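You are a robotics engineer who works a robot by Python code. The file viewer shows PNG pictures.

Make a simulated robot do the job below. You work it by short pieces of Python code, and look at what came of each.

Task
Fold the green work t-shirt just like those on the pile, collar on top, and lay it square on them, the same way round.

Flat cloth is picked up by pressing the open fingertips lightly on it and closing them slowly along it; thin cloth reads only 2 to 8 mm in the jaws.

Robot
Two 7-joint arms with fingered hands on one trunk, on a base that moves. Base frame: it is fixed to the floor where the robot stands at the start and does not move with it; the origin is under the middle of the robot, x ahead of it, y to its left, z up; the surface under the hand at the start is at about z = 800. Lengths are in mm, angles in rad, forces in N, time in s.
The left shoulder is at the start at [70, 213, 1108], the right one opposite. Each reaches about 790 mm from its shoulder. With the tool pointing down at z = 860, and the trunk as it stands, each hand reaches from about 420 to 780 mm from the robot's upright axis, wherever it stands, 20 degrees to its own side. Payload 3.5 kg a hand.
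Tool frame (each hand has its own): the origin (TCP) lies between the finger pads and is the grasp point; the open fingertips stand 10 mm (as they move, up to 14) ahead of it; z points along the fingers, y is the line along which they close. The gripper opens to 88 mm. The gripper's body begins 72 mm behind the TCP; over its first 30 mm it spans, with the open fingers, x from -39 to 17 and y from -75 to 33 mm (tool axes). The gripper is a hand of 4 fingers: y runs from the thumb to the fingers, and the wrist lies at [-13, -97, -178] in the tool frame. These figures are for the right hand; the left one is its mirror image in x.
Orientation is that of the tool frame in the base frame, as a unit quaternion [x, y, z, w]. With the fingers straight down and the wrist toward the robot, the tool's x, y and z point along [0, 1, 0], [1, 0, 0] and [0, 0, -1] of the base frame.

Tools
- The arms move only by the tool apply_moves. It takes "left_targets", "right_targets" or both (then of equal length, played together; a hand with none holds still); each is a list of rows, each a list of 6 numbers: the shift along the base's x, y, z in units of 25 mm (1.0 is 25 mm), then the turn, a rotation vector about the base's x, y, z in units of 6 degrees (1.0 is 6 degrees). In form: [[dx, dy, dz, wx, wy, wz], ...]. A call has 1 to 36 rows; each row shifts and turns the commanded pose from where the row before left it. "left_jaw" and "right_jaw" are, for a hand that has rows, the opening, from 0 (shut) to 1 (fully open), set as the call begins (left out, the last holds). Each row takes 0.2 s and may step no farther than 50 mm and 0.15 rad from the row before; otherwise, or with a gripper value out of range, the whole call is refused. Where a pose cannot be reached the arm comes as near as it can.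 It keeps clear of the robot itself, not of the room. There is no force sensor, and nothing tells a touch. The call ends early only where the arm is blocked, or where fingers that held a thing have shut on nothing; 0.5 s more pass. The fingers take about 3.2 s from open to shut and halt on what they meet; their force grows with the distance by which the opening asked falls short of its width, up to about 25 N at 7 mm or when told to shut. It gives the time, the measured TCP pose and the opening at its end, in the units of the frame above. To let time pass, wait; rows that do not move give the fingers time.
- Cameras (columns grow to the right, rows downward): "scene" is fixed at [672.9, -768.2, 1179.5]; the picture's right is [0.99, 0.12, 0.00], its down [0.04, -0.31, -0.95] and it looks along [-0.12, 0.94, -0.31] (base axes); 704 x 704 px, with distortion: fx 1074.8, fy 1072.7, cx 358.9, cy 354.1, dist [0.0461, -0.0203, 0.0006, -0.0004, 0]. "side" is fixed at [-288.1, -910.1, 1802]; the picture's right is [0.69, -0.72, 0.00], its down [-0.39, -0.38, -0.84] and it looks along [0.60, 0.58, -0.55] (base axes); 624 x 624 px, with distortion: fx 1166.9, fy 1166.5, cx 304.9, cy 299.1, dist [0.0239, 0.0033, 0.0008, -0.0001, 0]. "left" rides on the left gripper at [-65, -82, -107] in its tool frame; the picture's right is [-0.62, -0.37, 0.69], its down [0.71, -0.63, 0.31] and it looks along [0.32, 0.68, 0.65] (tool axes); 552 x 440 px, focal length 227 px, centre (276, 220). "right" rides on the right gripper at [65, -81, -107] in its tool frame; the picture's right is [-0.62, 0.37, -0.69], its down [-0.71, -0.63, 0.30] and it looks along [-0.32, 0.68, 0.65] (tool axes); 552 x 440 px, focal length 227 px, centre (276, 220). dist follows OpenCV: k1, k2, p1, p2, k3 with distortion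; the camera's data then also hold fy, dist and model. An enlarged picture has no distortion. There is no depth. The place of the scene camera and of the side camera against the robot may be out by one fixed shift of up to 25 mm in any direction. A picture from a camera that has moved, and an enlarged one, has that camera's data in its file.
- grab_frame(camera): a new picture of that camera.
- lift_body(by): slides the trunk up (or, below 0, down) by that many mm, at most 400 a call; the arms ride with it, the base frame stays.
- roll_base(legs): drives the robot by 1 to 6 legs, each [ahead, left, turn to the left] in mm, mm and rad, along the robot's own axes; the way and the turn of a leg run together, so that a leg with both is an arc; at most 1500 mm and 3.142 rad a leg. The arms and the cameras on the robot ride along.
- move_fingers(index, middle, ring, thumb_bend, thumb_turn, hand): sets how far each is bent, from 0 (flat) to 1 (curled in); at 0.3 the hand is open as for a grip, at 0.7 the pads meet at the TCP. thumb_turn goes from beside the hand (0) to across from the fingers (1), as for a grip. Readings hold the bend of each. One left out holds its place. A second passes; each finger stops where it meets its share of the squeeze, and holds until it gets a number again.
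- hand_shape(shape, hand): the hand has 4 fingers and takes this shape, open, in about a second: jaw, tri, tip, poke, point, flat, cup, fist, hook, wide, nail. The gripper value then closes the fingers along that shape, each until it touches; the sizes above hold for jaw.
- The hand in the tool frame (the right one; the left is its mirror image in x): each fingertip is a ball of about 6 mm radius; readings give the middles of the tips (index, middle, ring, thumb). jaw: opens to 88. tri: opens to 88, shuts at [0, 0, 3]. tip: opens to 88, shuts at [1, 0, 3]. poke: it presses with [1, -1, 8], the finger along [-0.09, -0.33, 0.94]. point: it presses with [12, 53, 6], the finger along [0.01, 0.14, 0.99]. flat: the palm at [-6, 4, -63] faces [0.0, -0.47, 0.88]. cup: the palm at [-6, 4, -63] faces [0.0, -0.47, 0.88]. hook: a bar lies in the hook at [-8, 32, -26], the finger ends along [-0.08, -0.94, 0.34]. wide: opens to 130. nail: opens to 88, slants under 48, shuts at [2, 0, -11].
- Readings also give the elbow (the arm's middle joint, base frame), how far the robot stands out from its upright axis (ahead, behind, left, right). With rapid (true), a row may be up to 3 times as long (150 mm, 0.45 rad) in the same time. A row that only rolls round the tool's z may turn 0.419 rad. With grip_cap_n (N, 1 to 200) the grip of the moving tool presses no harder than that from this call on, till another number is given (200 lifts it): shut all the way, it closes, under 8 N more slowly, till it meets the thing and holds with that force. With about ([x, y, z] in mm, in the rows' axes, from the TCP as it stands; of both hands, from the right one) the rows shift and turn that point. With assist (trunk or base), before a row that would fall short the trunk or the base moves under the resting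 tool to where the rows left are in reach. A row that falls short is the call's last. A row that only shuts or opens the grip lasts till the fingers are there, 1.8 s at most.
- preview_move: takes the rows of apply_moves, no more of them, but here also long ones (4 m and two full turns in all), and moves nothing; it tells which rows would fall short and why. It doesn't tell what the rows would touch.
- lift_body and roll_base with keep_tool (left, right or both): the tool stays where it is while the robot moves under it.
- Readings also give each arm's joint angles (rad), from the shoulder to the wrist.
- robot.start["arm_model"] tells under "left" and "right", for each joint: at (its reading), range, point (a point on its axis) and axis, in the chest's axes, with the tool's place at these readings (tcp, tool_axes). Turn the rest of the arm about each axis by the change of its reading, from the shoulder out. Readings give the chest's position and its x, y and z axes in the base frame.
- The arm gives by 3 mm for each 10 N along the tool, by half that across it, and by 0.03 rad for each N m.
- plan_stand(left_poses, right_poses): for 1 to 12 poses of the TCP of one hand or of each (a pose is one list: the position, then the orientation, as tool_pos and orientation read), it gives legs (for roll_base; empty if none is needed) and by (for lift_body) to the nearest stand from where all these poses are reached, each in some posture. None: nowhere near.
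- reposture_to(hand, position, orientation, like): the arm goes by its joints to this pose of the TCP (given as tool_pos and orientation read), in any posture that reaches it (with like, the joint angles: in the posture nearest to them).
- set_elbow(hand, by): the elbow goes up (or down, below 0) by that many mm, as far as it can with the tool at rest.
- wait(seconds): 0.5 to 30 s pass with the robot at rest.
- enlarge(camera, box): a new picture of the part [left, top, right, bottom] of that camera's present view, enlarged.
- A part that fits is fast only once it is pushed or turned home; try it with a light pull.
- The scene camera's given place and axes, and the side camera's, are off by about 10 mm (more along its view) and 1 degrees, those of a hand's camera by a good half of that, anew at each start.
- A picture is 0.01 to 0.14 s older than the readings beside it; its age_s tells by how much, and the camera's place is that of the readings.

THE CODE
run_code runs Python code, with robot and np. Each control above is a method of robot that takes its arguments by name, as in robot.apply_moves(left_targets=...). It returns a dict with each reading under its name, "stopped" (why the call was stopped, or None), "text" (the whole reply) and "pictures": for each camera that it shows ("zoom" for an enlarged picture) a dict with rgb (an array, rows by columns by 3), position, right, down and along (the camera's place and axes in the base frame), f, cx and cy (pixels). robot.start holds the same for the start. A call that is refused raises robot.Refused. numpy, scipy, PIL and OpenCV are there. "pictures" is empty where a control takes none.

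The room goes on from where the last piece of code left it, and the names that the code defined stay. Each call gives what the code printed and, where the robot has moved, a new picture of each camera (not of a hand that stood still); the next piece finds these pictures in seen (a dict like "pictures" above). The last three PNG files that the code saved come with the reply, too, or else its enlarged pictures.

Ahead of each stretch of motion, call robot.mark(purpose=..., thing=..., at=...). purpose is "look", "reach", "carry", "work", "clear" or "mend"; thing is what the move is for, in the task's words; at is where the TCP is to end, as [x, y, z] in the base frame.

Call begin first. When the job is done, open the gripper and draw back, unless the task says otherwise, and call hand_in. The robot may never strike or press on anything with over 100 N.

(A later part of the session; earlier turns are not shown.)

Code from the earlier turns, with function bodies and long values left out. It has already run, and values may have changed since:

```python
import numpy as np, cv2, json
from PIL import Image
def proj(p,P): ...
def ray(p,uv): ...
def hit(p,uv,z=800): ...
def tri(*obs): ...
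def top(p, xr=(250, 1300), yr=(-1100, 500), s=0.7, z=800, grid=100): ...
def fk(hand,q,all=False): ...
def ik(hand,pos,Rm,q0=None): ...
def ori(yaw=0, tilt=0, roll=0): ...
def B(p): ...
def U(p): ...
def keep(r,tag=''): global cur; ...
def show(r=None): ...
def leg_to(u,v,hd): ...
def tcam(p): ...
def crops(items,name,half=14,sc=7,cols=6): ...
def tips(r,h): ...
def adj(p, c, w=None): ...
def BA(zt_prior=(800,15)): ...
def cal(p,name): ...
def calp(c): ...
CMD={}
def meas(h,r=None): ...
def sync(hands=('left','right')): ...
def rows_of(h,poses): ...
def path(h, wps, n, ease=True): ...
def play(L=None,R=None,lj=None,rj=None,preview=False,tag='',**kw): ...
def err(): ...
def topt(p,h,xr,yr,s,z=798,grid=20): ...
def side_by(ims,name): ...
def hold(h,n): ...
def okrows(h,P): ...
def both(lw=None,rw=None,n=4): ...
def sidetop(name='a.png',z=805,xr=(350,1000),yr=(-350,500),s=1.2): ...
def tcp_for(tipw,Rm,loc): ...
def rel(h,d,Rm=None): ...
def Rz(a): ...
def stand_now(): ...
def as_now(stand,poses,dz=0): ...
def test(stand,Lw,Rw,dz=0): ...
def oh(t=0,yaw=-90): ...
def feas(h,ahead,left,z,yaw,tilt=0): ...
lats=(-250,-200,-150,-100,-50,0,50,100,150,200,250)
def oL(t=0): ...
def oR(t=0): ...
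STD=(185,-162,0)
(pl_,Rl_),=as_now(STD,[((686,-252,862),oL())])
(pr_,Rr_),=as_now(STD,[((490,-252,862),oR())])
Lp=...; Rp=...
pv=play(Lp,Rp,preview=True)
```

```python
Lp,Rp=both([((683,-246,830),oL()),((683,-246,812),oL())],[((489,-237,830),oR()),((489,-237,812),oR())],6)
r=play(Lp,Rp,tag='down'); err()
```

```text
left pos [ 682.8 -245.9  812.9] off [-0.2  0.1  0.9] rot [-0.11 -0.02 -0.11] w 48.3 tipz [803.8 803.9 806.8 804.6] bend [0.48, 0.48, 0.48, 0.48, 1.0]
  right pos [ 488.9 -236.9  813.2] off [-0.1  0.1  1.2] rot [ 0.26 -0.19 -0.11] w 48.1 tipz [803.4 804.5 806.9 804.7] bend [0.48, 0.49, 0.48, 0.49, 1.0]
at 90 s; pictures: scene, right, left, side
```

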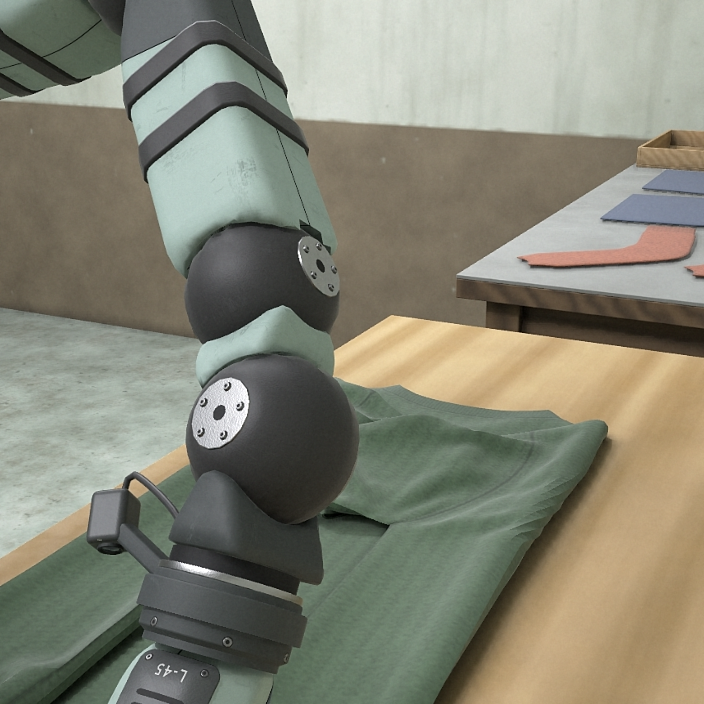

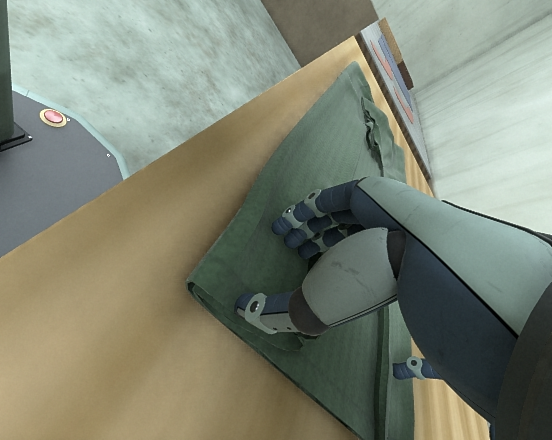

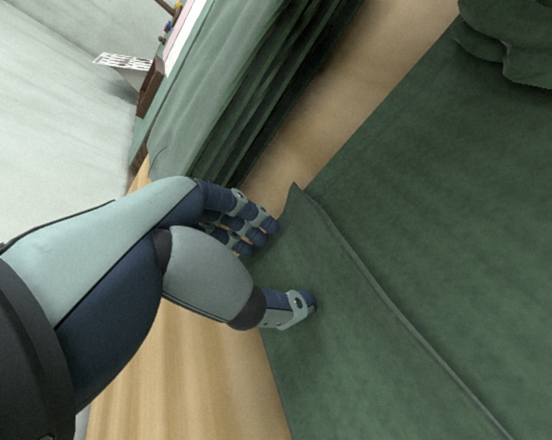

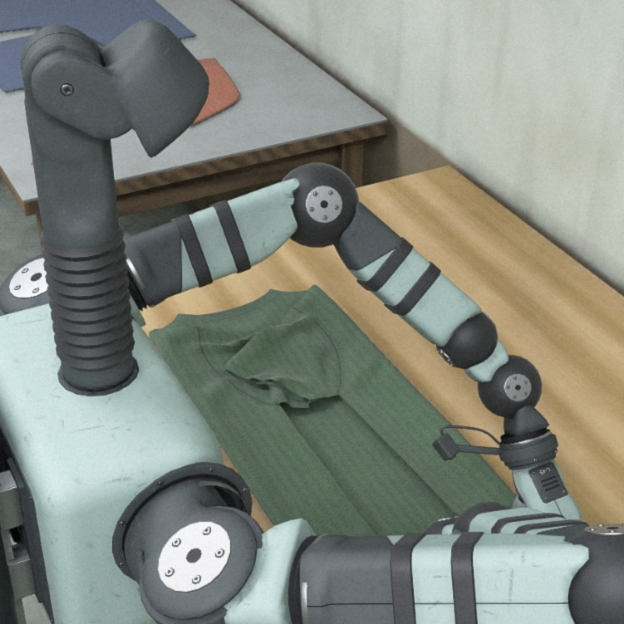

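```python
r=play([rel('left',(0,0,-3))],[rel('right',(0,0,-3))],tag='press'); err()
offs={h:(meas(h)[0]-CMD[h][0])[2] for h in CMD}
if min(offs.values())<2.0:
    r=play([rel('left',(0,0,-max(0,min(3,3.0-offs['left']))))],[rel('right',(0,0,-max(0,min(3,3.0-offs['right']))))],tag='press'); err()
```

```text
left pos [ 683.1 -246.6  811.9] off [ 0.1 -0.6  2.9] rot [-0.23 -0.04 -0.23] w 48.0 tipz [803.2 802.9 805.8 803.6] bend [0.48, 0.48, 0.48, 0.48, 1.0]
  right pos [ 488.9 -236.4  812.7] off [-0.1  0.6  3.7] rot [ 0.28 -0.3  -0.23] w 47.5 tipz [804.  804.  806.5 804.1] bend [0.48, 0.49, 0.48, 0.49, 1.0]
at 90 s; pictures: scene, side
```

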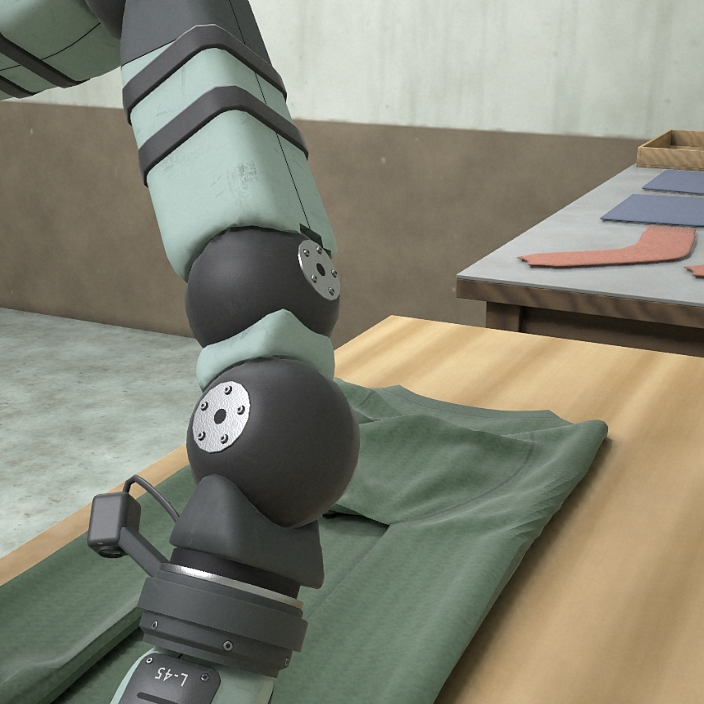

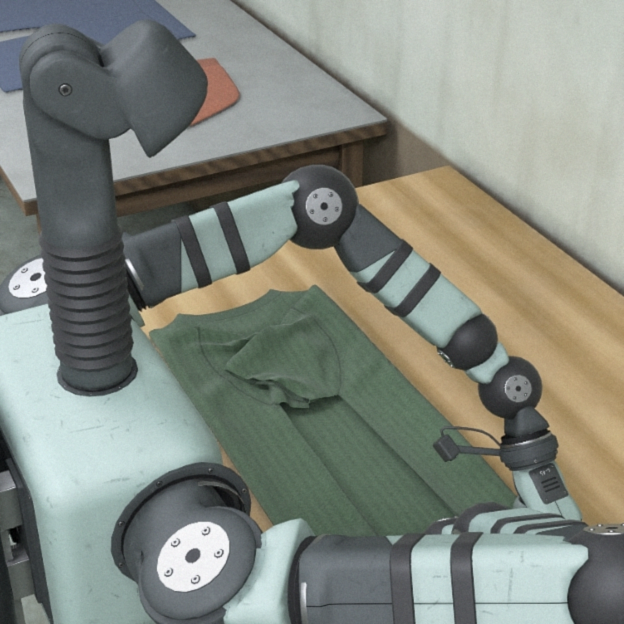

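```python
r=play(hold('left',3),hold('right',3),lj=0,rj=0,tag='close'); err()
robot.mark(purpose='work',thing='fold the hem of the green work t-shirt up to the shoulders',at=B([683,200,835]).tolist())
Lp,Rp=both([((683,-246,870),oL(2))],[((489,-237,870),oR(2))],4)
r=play(Lp,Rp,tag='lift'); err()
robot.enlarge(camera='right',box=[150,170,450,440]); robot.enlarge(camera='left',box=[180,60,552,380])
```

```text
left pos [ 683.4 -247.1  812.5] off [ 0.4 -1.1  3.5] rot [-0.23 -0.04 -0.23] w 0.0 tipz [802.8 802.6 805.5 803.2] bend [0.68, 0.71, 0.71, 0.67, 1.0]
  right pos [ 489.2 -235.9  813. ] off [0.2 1.1 4. ] rot [ 0.4  -0.28 -0.11] w 0.0 tipz [803.6 804.5 806.5 804.4] bend [0.71, 0.71, 0.71, 0.63, 1.0]
  left pos [ 682.8 -246.1  870. ] off [-0.2 -0.1  0. ] rot [ 0.04 -0.1  -0.22] w 0.0 tipz [860.7 860.3 863.  860.3] bend [0.68, 0.71, 0.71, 0.68, 1.0]
  right pos [ 490.2 -236.5  869.2] off [ 1.2  0.5 -0.8] rot [ 0.15 -0.08 -0.11] w 0.0 tipz [859.8 858.8 862.6 861.1] bend [0.71, 0.71, 0.71, 0.64, 1.0]
at 96 s; pictures: scene, right, left, side, 384_zoom.png, 385_zoom.png
```

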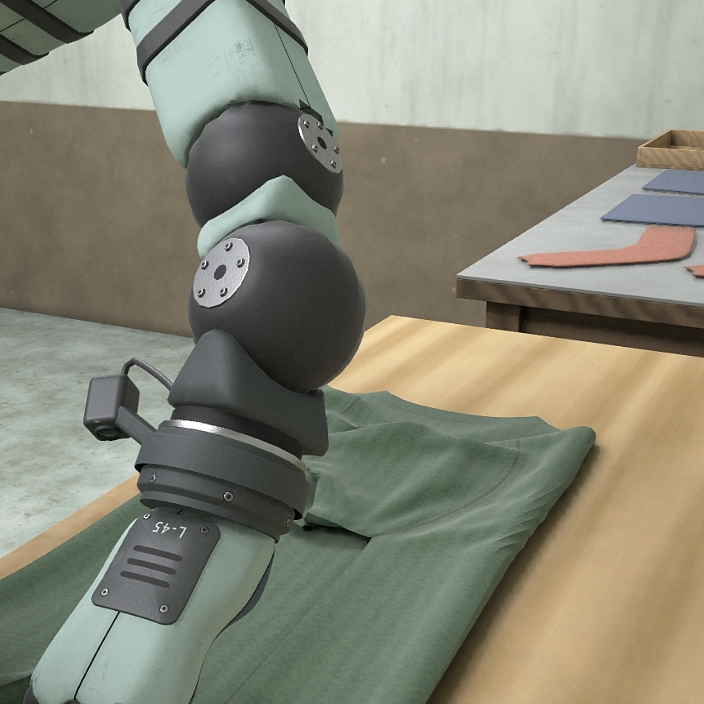

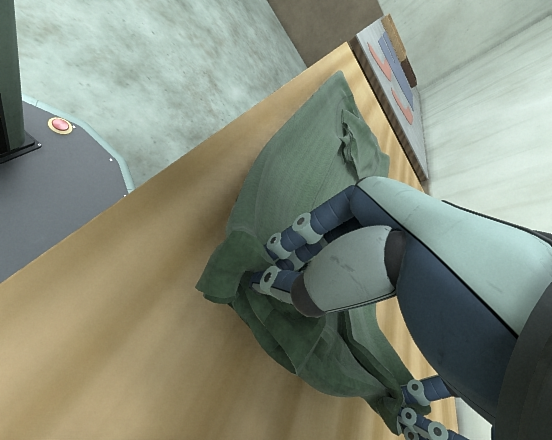

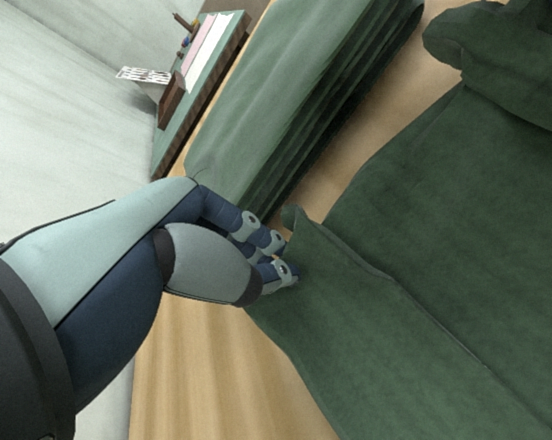

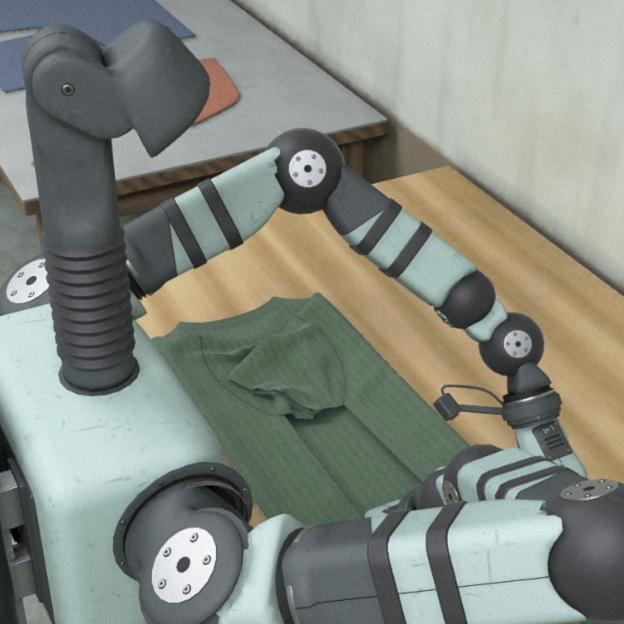

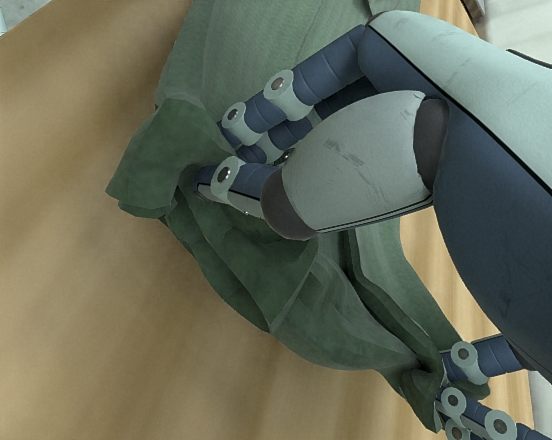

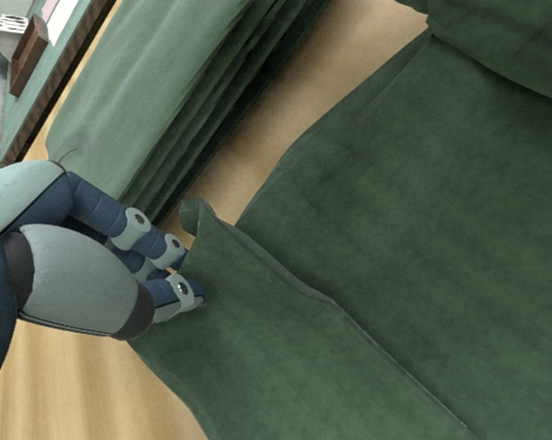

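```python
zr=robot.enlarge(camera='right',box=[180,240,440,440])['pictures']['zoom']; zl=robot.enlarge(camera='left',box=[260,0,552,290])['pictures']['zoom']
def bright(a,g=0.6): return Image.fromarray((255*(a/255.)**g).astype(np.uint8)).resize((1104,880),Image.LANCZOS)
bright(zr['rgb']).save('a.png'); bright(zl['rgb']).save('b.png')
Pr=cal(seen['right'],'right');Pl=cal(seen['left'],'left')
from scipy.interpolate import interp1d
Lc=np.array([(323,224),(335,200),(355,168),(375,148),(420,117),(462,85)],float)
Rc_=np.array([(231,305),(245,325),(262,350),(285,368),(305,380),(330,395),(362,398),(385,420)],float)
def dens(C,n=200):
    s=np.r_[0,np.cumsum(np.linalg.norm(np.diff(C,axis=0),axis=1))]; return interp1d(s,C,axis=0)(np.linspace(0,s[-1],n))
for uv in dens(Lc,8):
    best=min(((tri((Pl,uv),(Pr,w))) for w in dens(Rc_)),key=lambda a:a[1][0]); print(uv.round(),best[0].round(),round(best[1][0],1))
```

```text
[323. 224.] [ 648. -256.  850.] 0.1
[336. 198.] [ 630. -262.  852.] 0.0
[351. 174.] [ 612. -269.  850.] 0.0
[370. 153.] [ 594. -271.  848.] 0.0
[393. 136.] [ 577. -271.  843.] 0.0
[416. 120.] [ 560. -271.  837.] 0.1
[439. 102.] [ 545. -270.  834.] 0.1
[462.  85.] [ 532. -267.  834.] 0.1
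at 96 s; pictures: a.png, b.png
```

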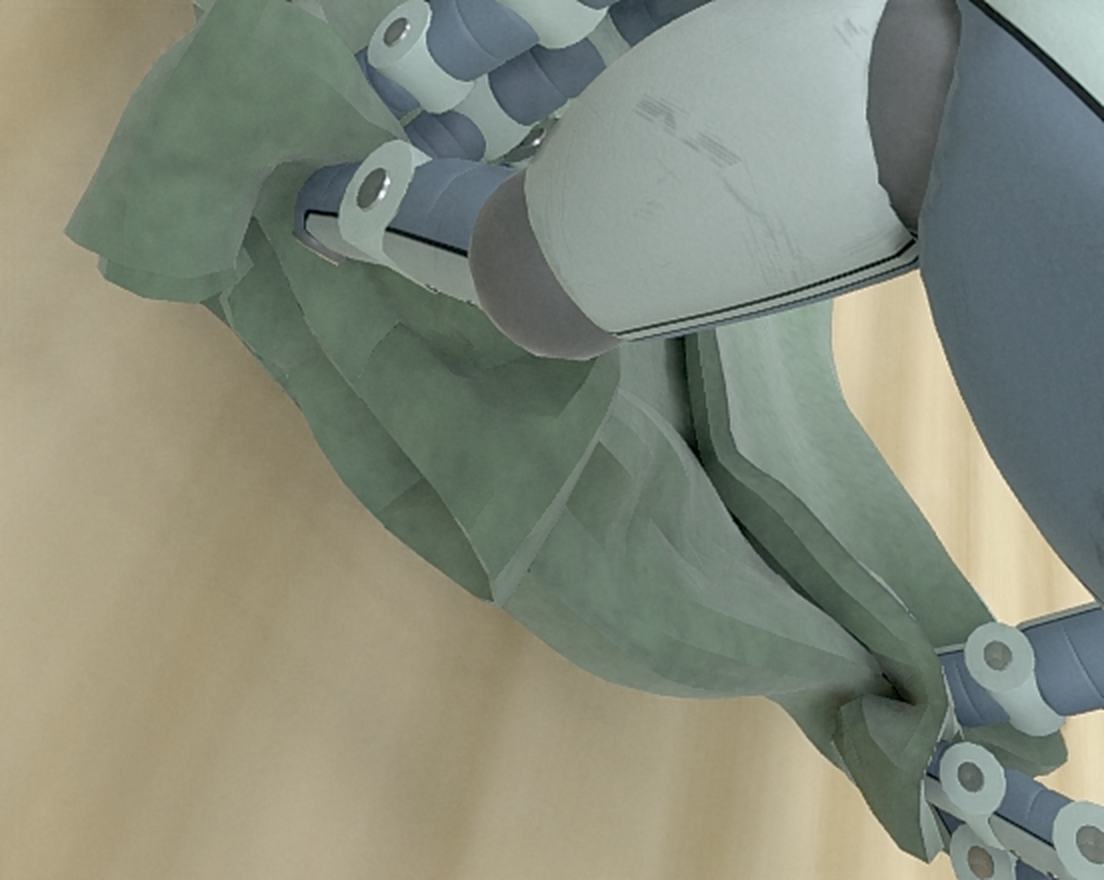

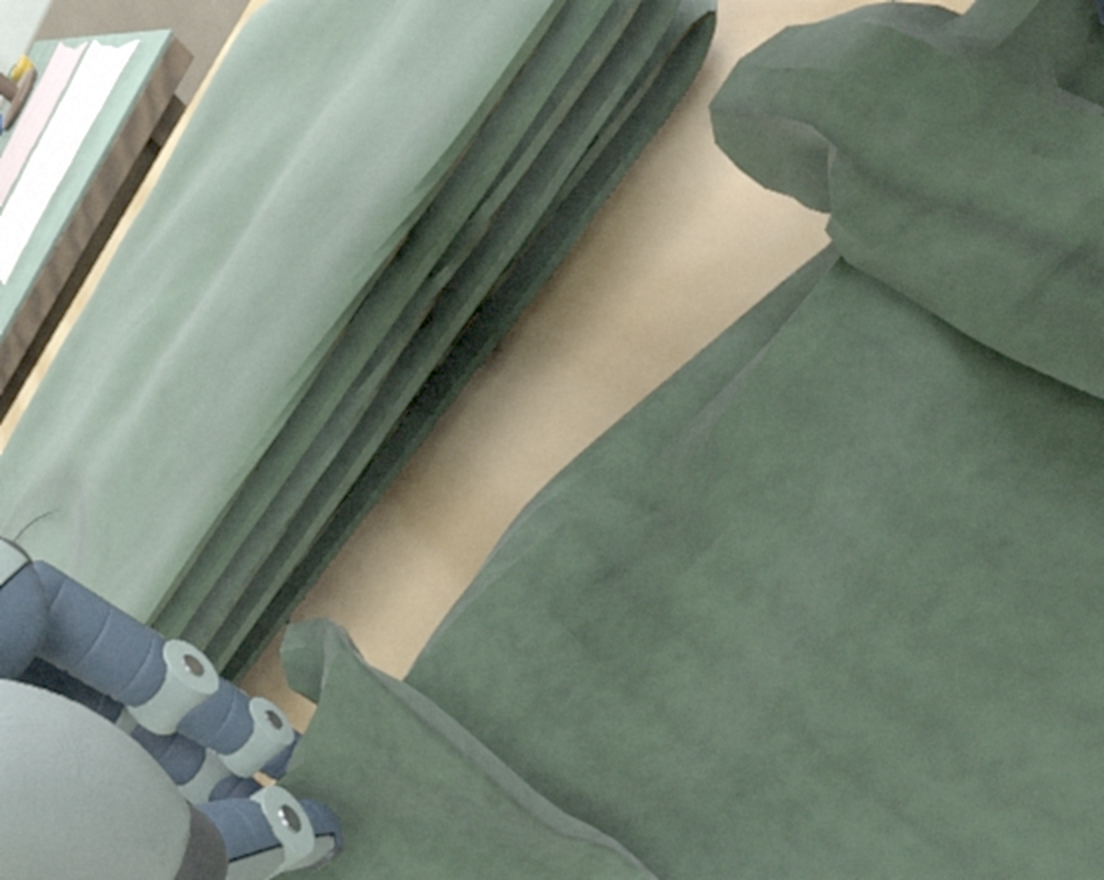

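```python
Lp,Rp=both([((683,-240,980),oL(6)),((683,-225,1095),oL(12))],[((489,-231,980),oR(6)),((489,-216,1095),oR(12))],10)
pv=play(Lp,Rp,preview=True)
if 'every row' in pv['text']:
    r=play(Lp,Rp,tag='hemup'); err(); show()
    top(cal(robot.grab_frame(camera='side')['pictures']['side'],'side'),(400,850),(-350,450),1.2,803,50).save('a.png')
```

```text
every row is in reach
left fingertips at the last pose, as now bent (base frame): [[567.0, -437.0, 1092.0], [581.0, -441.0, 1092.0], [594.0, -443.0, 1095.0], [576.0, -425.0, 1090.0]]
right fingertips at the last pose, as now bent (base frame): [[388.0, -361.0, 1092.0], [402.0, -366.0, 1091.0], [415.0, -371.0, 1094.0], [389.0, -377.0, 1095.0]]
  left pos [ 683.6 -224.4 1095.7] off [0.6 0.6 0.7] rot [ 0.15 -0.12  0.03] w 0.0 tipz [1086.9 1086.7 1088.7 1084.8] bend [0.68, 0.7, 0.71, 0.68, 1.0]
  right pos [ 490.  -215.  1094.4] off [ 1.   1.  -0.6] rot [ 0.02 -0.02  0.02] w 0.0 tipz [1084.9 1084.3 1087.9 1088.7] bend [0.71, 0.71, 0.71, 0.65, 1.0]
t 98.4 stopped None base uv [ 179. -157.] hd 0.0 chest z 1107.0 out [560.0, 260.0, 330.0, 430.0]
  left [ 683.6 -224.4 1095.7] zdir [ 0.002 -0.205 -0.979] ydir [ 0.    -0.979  0.205] w 0.0 q [2.353, 0.222, 0.813, 1.403, -0.138, -0.827, -1.052]
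  right [ 490.  -215.  1094.4] zdir [ 0.    -0.208 -0.978] ydir [-0.     0.978 -0.208] w 0.0 q [2.731, 0.611, 1.136, 2.168, 0.613, -0.838, -1.136]
at 99 s; pictures: scene, right, left, side, a.png
```

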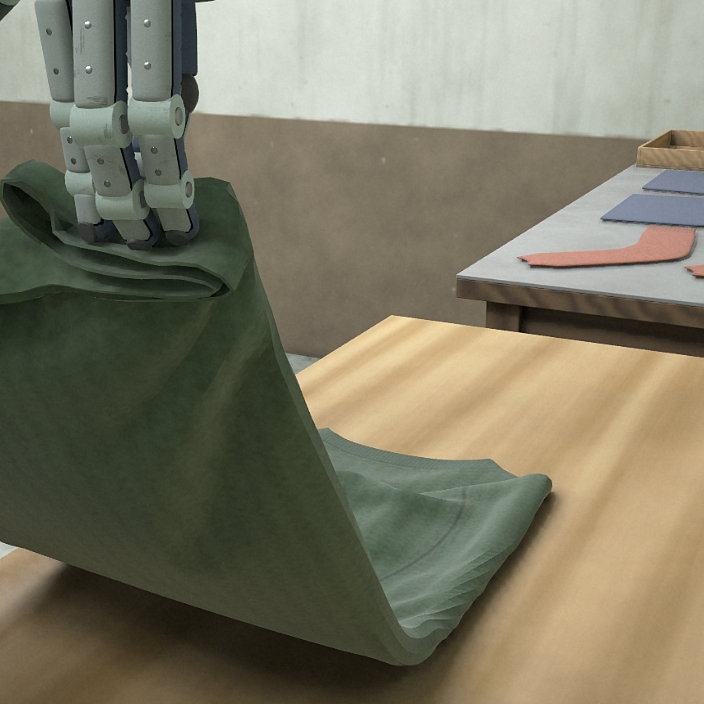

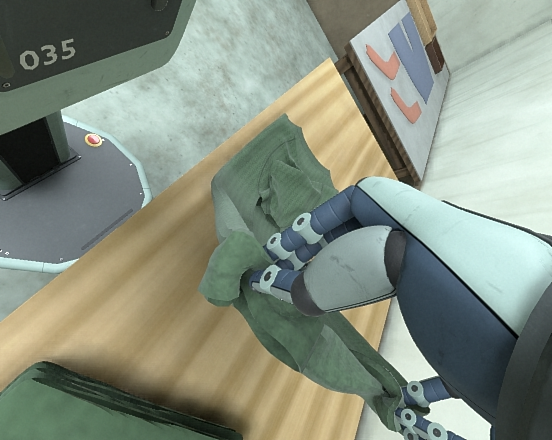

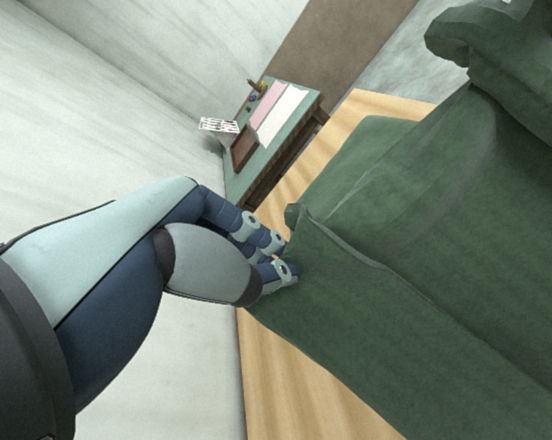

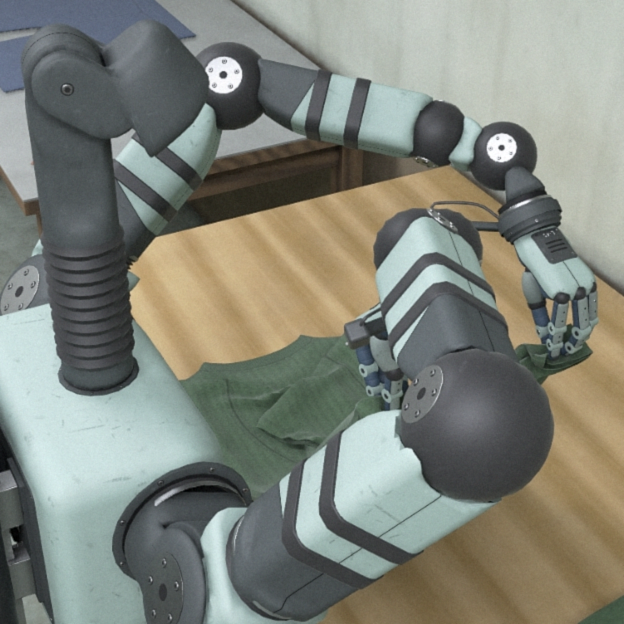

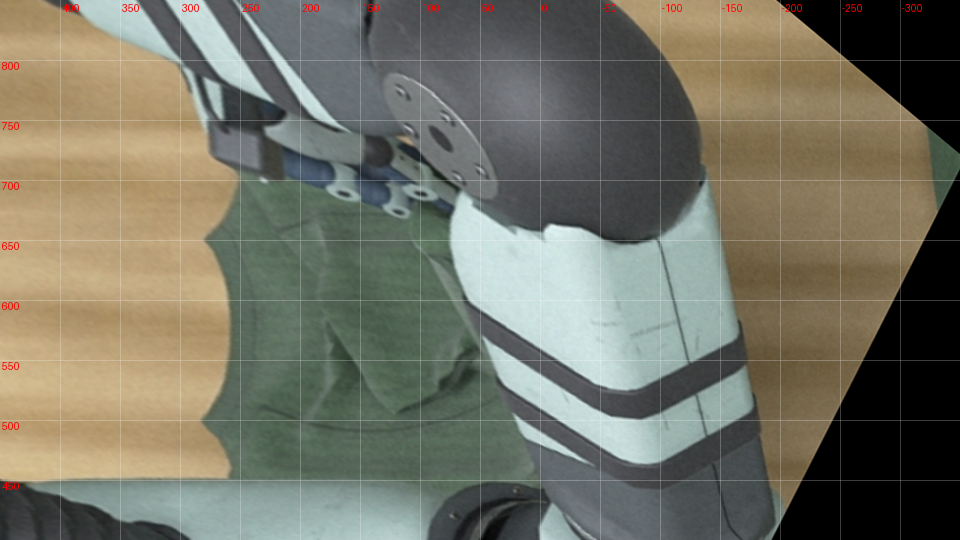

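```python
Lp,Rp=both([((683,-213,1052),oL(14))],[((489,-204,1052),oR(14))],3)
r=play(Lp,Rp,tag='ease')
u0,v0,h0=stand_now()
r=keep(robot.roll_base(legs=[[-6.0,220.0,0.0]]),'base6'); sync(); show(); print(stand_now())
top(cal(robot.grab_frame(camera='side')['pictures']['side'],'side'),(400,850),(-350,450),1.2,803,50).save('a.png')
```

```text
t 102.5 stopped None base uv [174.  68.] hd 0.4 chest z 1106.9 out [560.0, 260.0, 350.0, 410.0]
  left [ 677.9   16.6 1052.6] zdir [ 0.001 -0.24  -0.971] ydir [ 0.006 -0.971  0.24 ] w 0.0 q [2.299, 0.269, 0.761, 1.497, -0.183, -0.728, -1.127]
  right [ 484.1   24.6 1051.3] zdir [ 0.001 -0.24  -0.971] ydir [-0.008  0.971 -0.24 ] w 0.0 q [2.66, 0.543, 1.114, 2.231, 0.579, -0.698, -1.108]
(np.float64(178.49032929060687), np.float64(67.06453869021044), np.float64(0.3186348223160588))
at 103 s; pictures: scene, right, left, side, a.png
```

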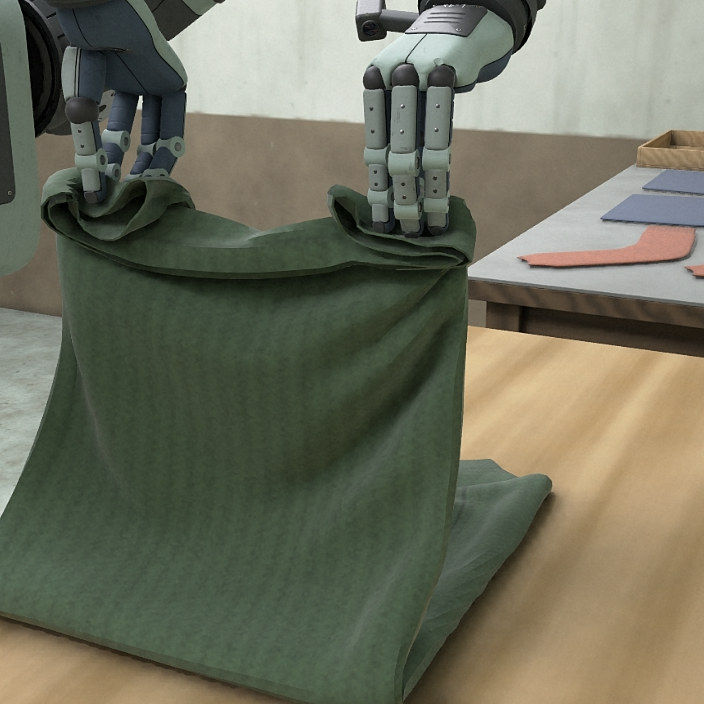

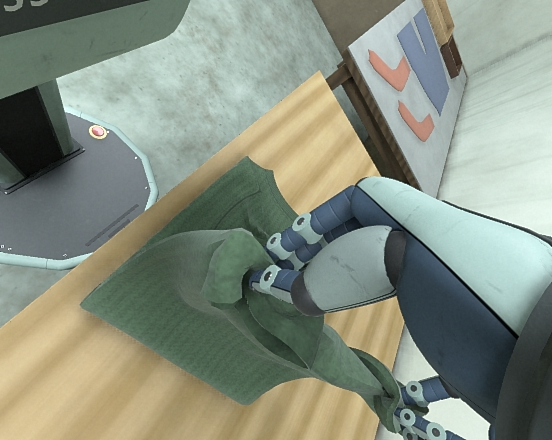

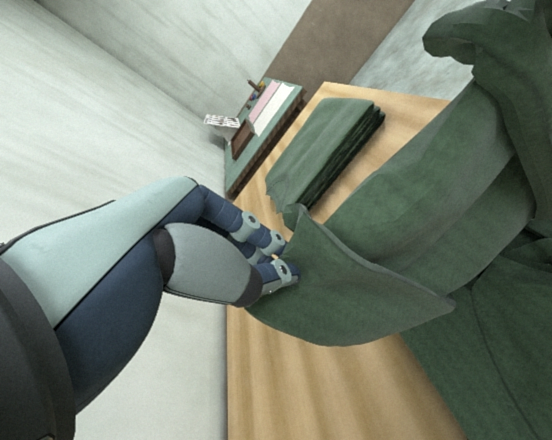

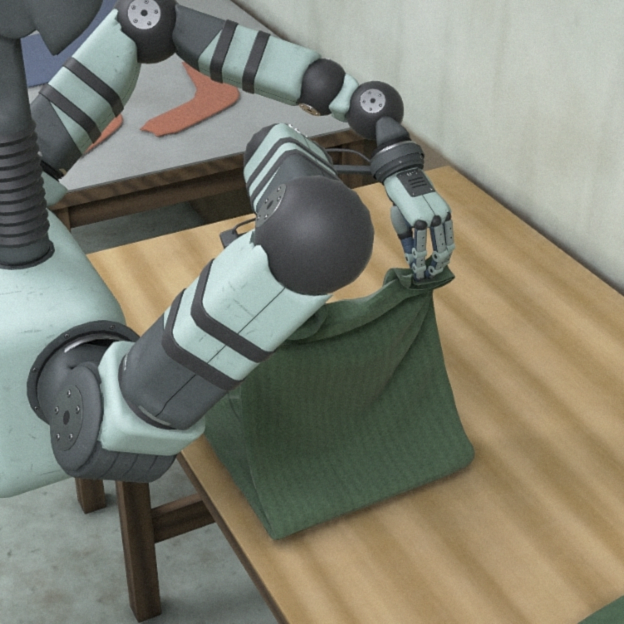

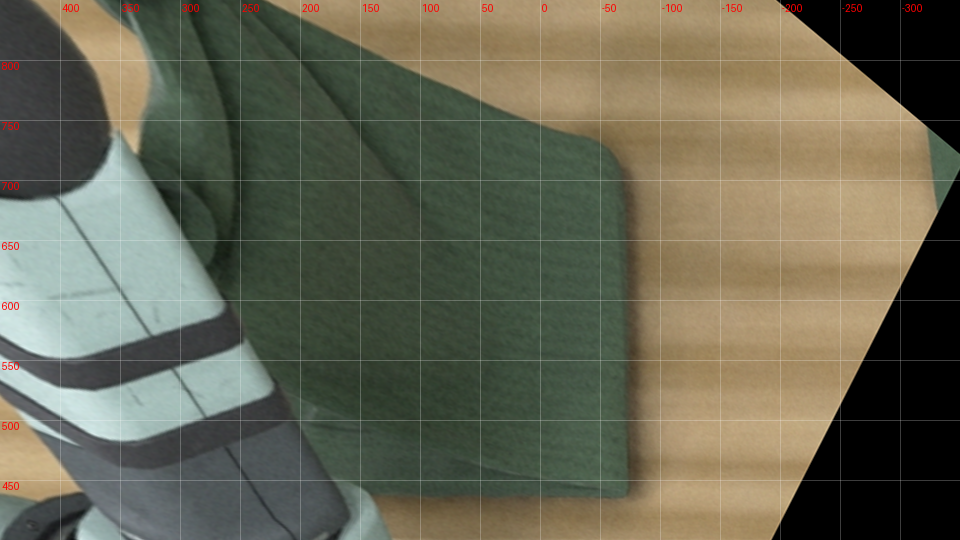

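```python
Lp,Rp=both([((676,88,1006),oL(22)),((675,140,925),oL(30)),((675,160,852),oL(34))],[((479,94,1006),oR(20)),((476,143,925),oR(25)),((475,162,852),oR(28))],11)
pv=play(Lp,Rp,preview=True)
if 'every row' in pv['text']:
    r=play(Lp,Rp,tag='hemdown'); err()
    top(cal(robot.grab_frame(camera='side')['pictures']['side'],'side'),(400,850),(-200,400),1.6,810,50).save('a.png')
```

```text
every row is in reach
left fingertips at the last pose, as now bent (base frame): [[683.0, -71.0, 851.0], [699.0, -76.0, 851.0], [711.0, -76.0, 851.0], [692.0, -62.0, 844.0]]
right fingertips at the last pose, as now bent (base frame): [[496.0, -1.0, 849.0], [510.0, -7.0, 849.0], [524.0, -10.0, 852.0], [498.0, -15.0, 856.0]]
  left pos [674.5 160.1 851.9] off [-0.5  0.1 -0.1] rot [-0.    0.22  0.03] w 0.0 tipz [845.3 843.3 844.7 837.9] bend [0.68, 0.7, 0.71, 0.68, 1.0]
  right pos [475.  161.4 852.4] off [ 0.  -0.6  0.4] rot [ 0.21 -0.18  0.06] w 0.0 tipz [843.9 842.7 846.1 850.4] bend [0.71, 0.71, 0.72, 0.65, 1.0]
at 107 s; pictures: scene, right, left, side, a.png
```

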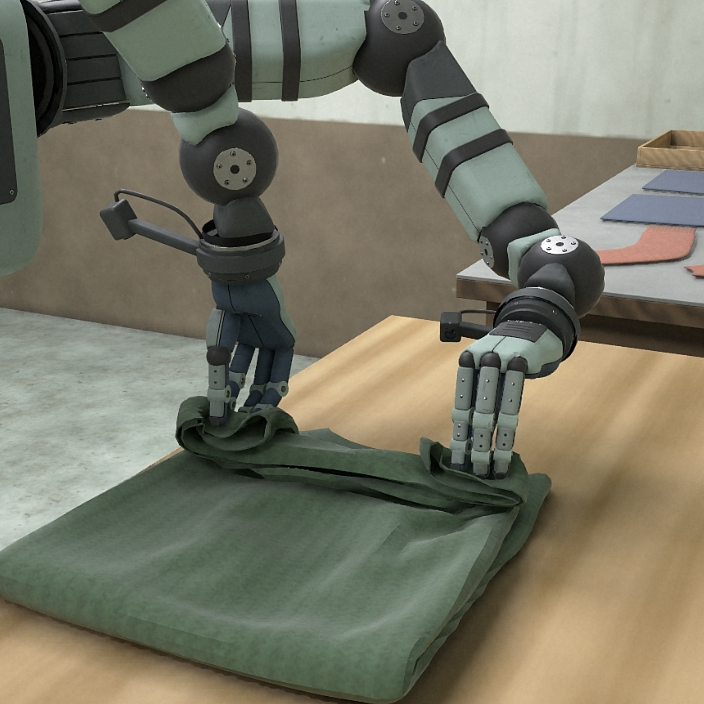

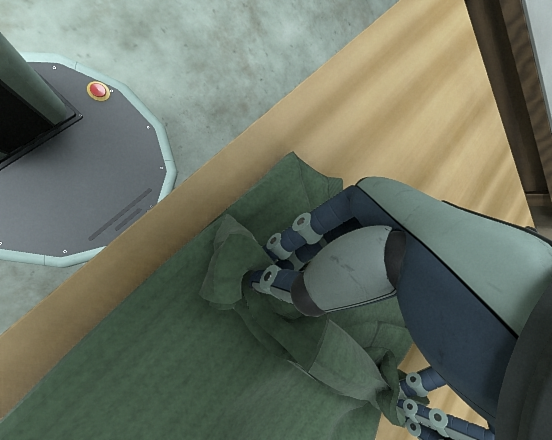

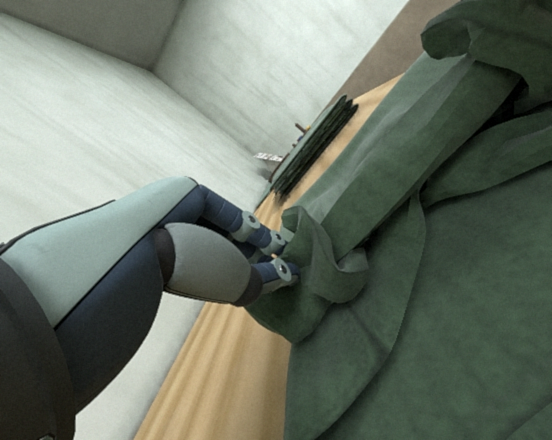

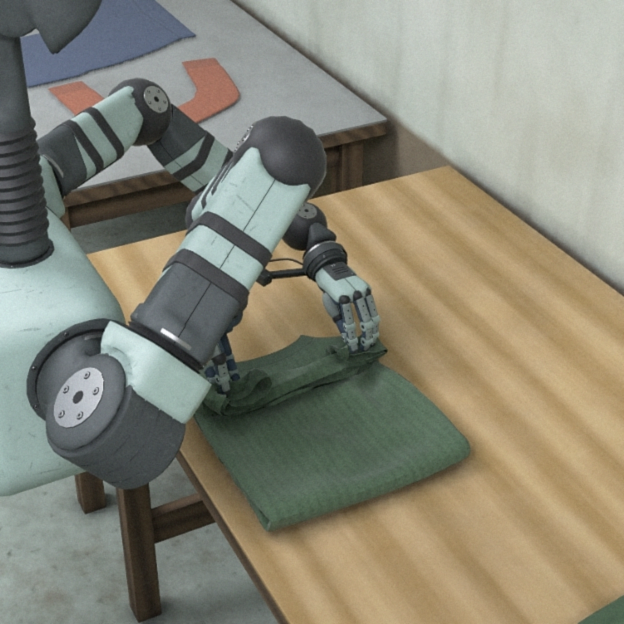

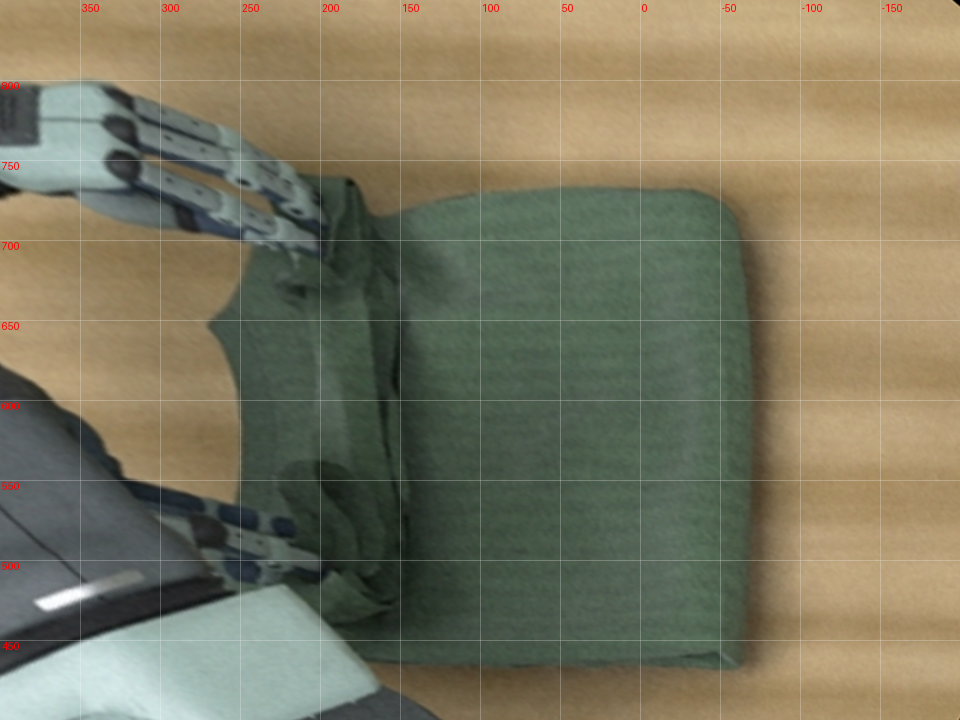

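```python
Lp,Rp=both([((676,163,840),oL(30))],[((474,164,842),oR(24))],2)
r=play(Lp,Rp,tag='hemset')
robot.mark(purpose='clear',thing='hem of the green work t-shirt',at=B([660,140,885]).tolist())
r=play(hold('left',1),hold('right',1),lj=0.25,rj=0.25,tag='open'); err()
Lp,Rp=both([((676,165,862),oL(18)),((664,140,888),oL(-14))],[((474,166,864),oR(16)),((495,140,888),oR(-10))],8)
pv=play(Lp,Rp,preview=True)
r=play(Lp,Rp,lj=0.65,rj=0.65,tag='rel'); err()
top(cal(robot.grab_frame(camera='side')['pictures']['side'],'side'),(400,850),(-200,400),1.6,815,50).save('a.png')
Image.fromarray(robot.enlarge(camera='scene',box=[150,330,580,600])['pictures']['zoom']['rgb']).resize((1056,1056),Image.LANCZOS).save('b.png')
```

```text
left pos [675.6 163.  840.1] off [-0.4  0.   0.1] rot [0.03 0.05 0.04] w 24.1 tipz [839.6 840.2 840.7 824.2] bend [0.6, 0.6, 0.61, 0.59, 1.0]
  right pos [473.7 163.5 842.9] off [-0.3 -0.5  0.9] rot [-0.07 -0.15  0.09] w 23.6 tipz [826.6 827.3 829.7 842.3] bend [0.6, 0.6, 0.6, 0.59, 1.0]
every row is in reach
left fingertips at the last pose, as now bent (base frame): [[664.0, -94.0, 883.0], [677.0, -100.0, 883.0], [690.0, -104.0, 885.0], [674.0, -77.0, 890.0]]
right fingertips at the last pose, as now bent (base frame): [[514.0, -11.0, 888.0], [527.0, -16.0, 888.0], [541.0, -20.0, 892.0], [507.0, -46.0, 883.0]]
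  left pos [663.8 139.8 888.3] off [-0.2 -0.2  0.3] rot [ 0.03 -0.34  0.05] w 55.3 tipz [871.2 871.  874.3 889.3] bend [0.44, 0.44, 0.44, 0.46, 0.99]
  right pos [494.7 139.7 888.6] off [-0.3 -0.3  0.6] rot [ 0.13 -0.03 -0.19] w 55.5 tipz [886.3 886.5 888.5 875.1] bend [0.44, 0.44, 0.44, 0.45, 1.0]
at 115 s; pictures: scene, right, left, side, a.png, b.png
```

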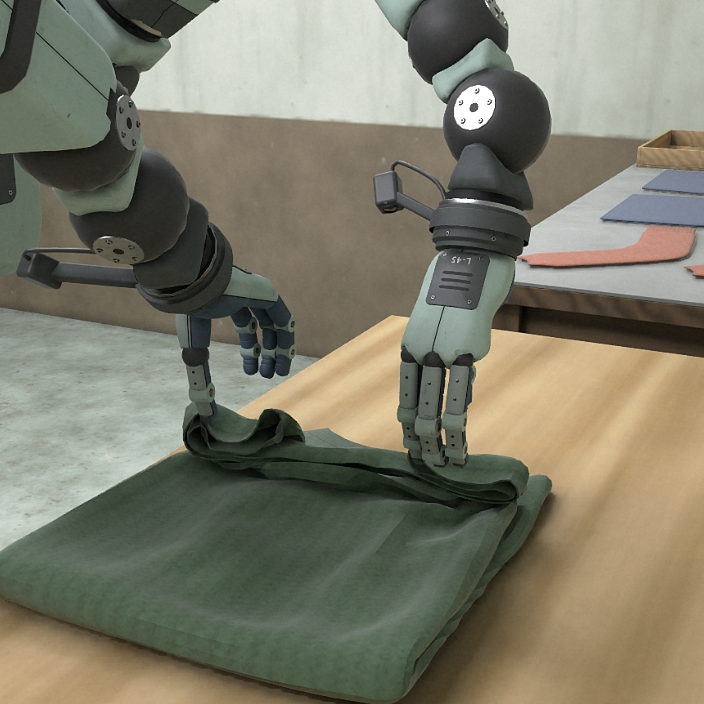

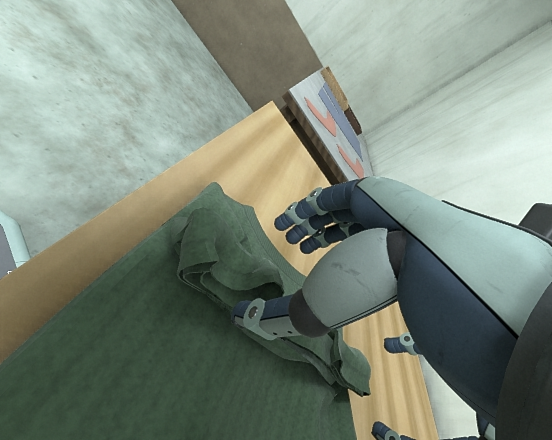

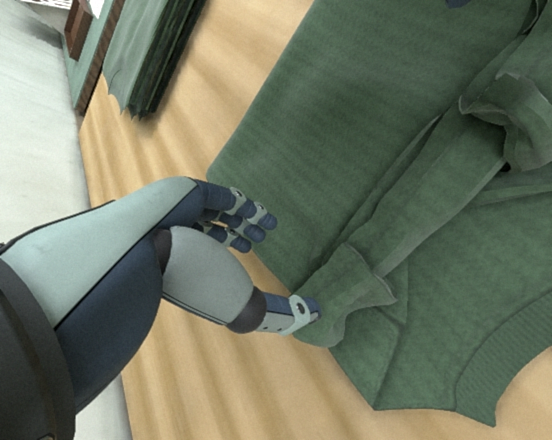

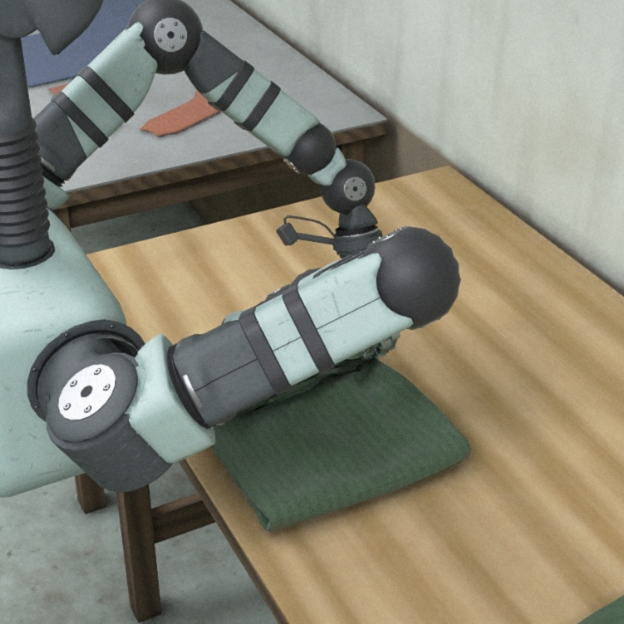

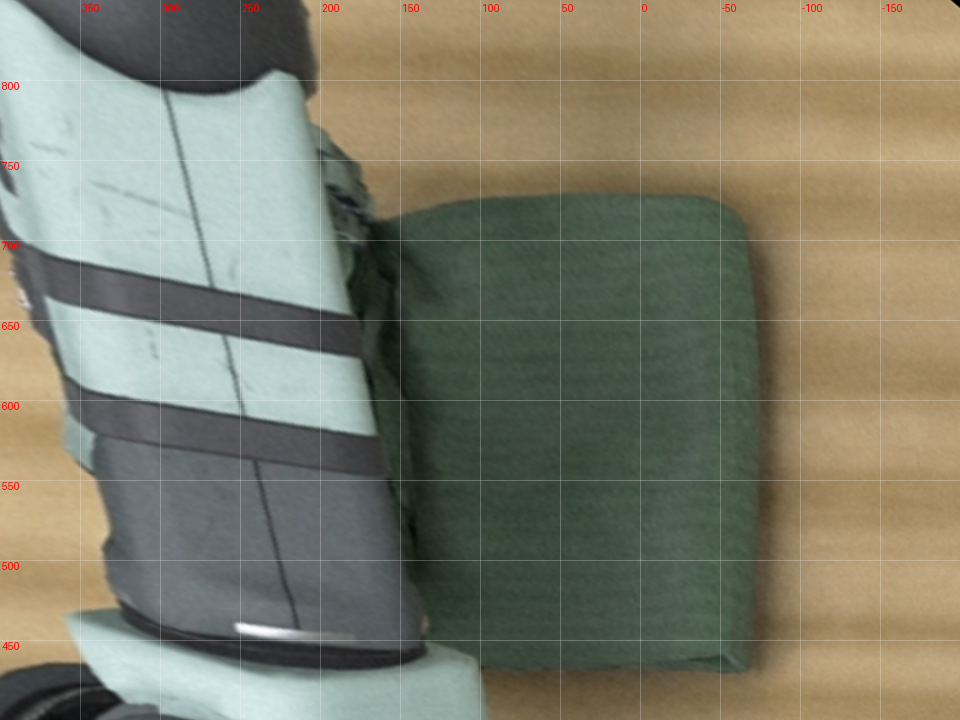

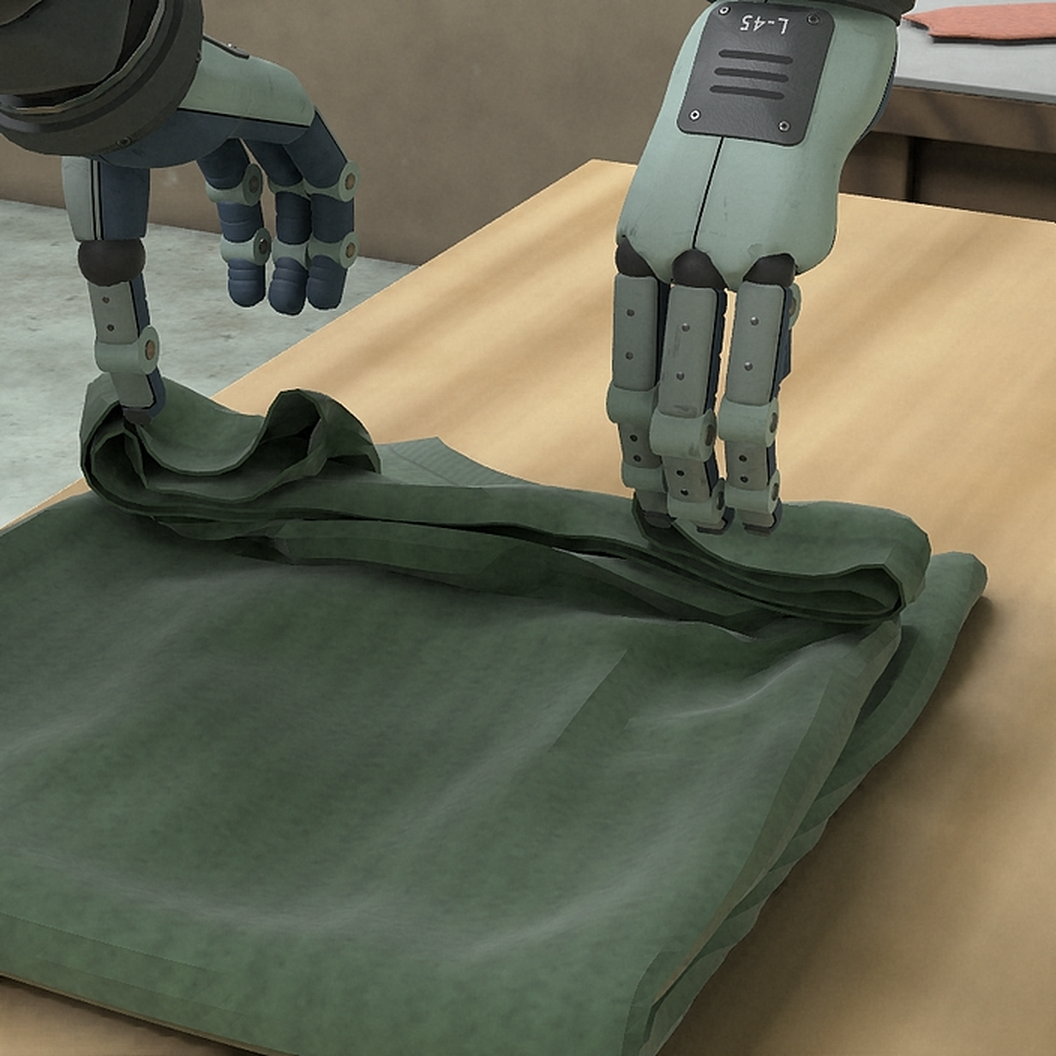

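```python
P5=dict(seen)
Pr=cal(P5['right'],'right');Pl=cal(P5['left'],'left');Ps=cal(P5['scene'],'scene')
def hitv(p,uv,v):
    o,d=ray(p,uv); return o+d*(v-o[1])/d[1]
f=lambda x,y:(150+x*430/1056,250+y*430/1056)
for nm,q in (('far low',(800,618)),('far top',(800,573)),('mid low',(450,572)),('mid top',(450,520)),('near low',(170,525)),('near top',(200,473)),('near hump',(295,392))):
    print(nm,[hitv(Ps,f(*q),v).round() for v in (115,130,145)])
side_by([topt(Pl,'left',(420,760),(0,300),2,832,20),topt(Pr,'right',(420,760),(0,300),2,832,20)],'a.png')
top(Ps,(420,760),(0,300),2,832,20).save('b.png')
```

```text
far low [array([697., 115., 845.]), array([692., 130., 837.]), array([687., 145., 830.])]
far top [array([696., 115., 858.]), array([691., 130., 851.]), array([687., 145., 844.])]
mid low [array([591., 115., 837.]), array([584., 130., 830.]), array([576., 145., 822.])]
mid top [array([591., 115., 854.]), array([584., 130., 846.]), array([576., 145., 839.])]
near low [array([497., 115., 834.]), array([487., 130., 826.]), array([477., 145., 818.])]
near top [array([508., 115., 853.]), array([498., 130., 846.]), array([489., 145., 838.])]
near hump [array([541., 115., 885.]), array([533., 130., 878.]), array([524., 145., 871.])]
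at 115 s; pictures: a.png, b.png
```

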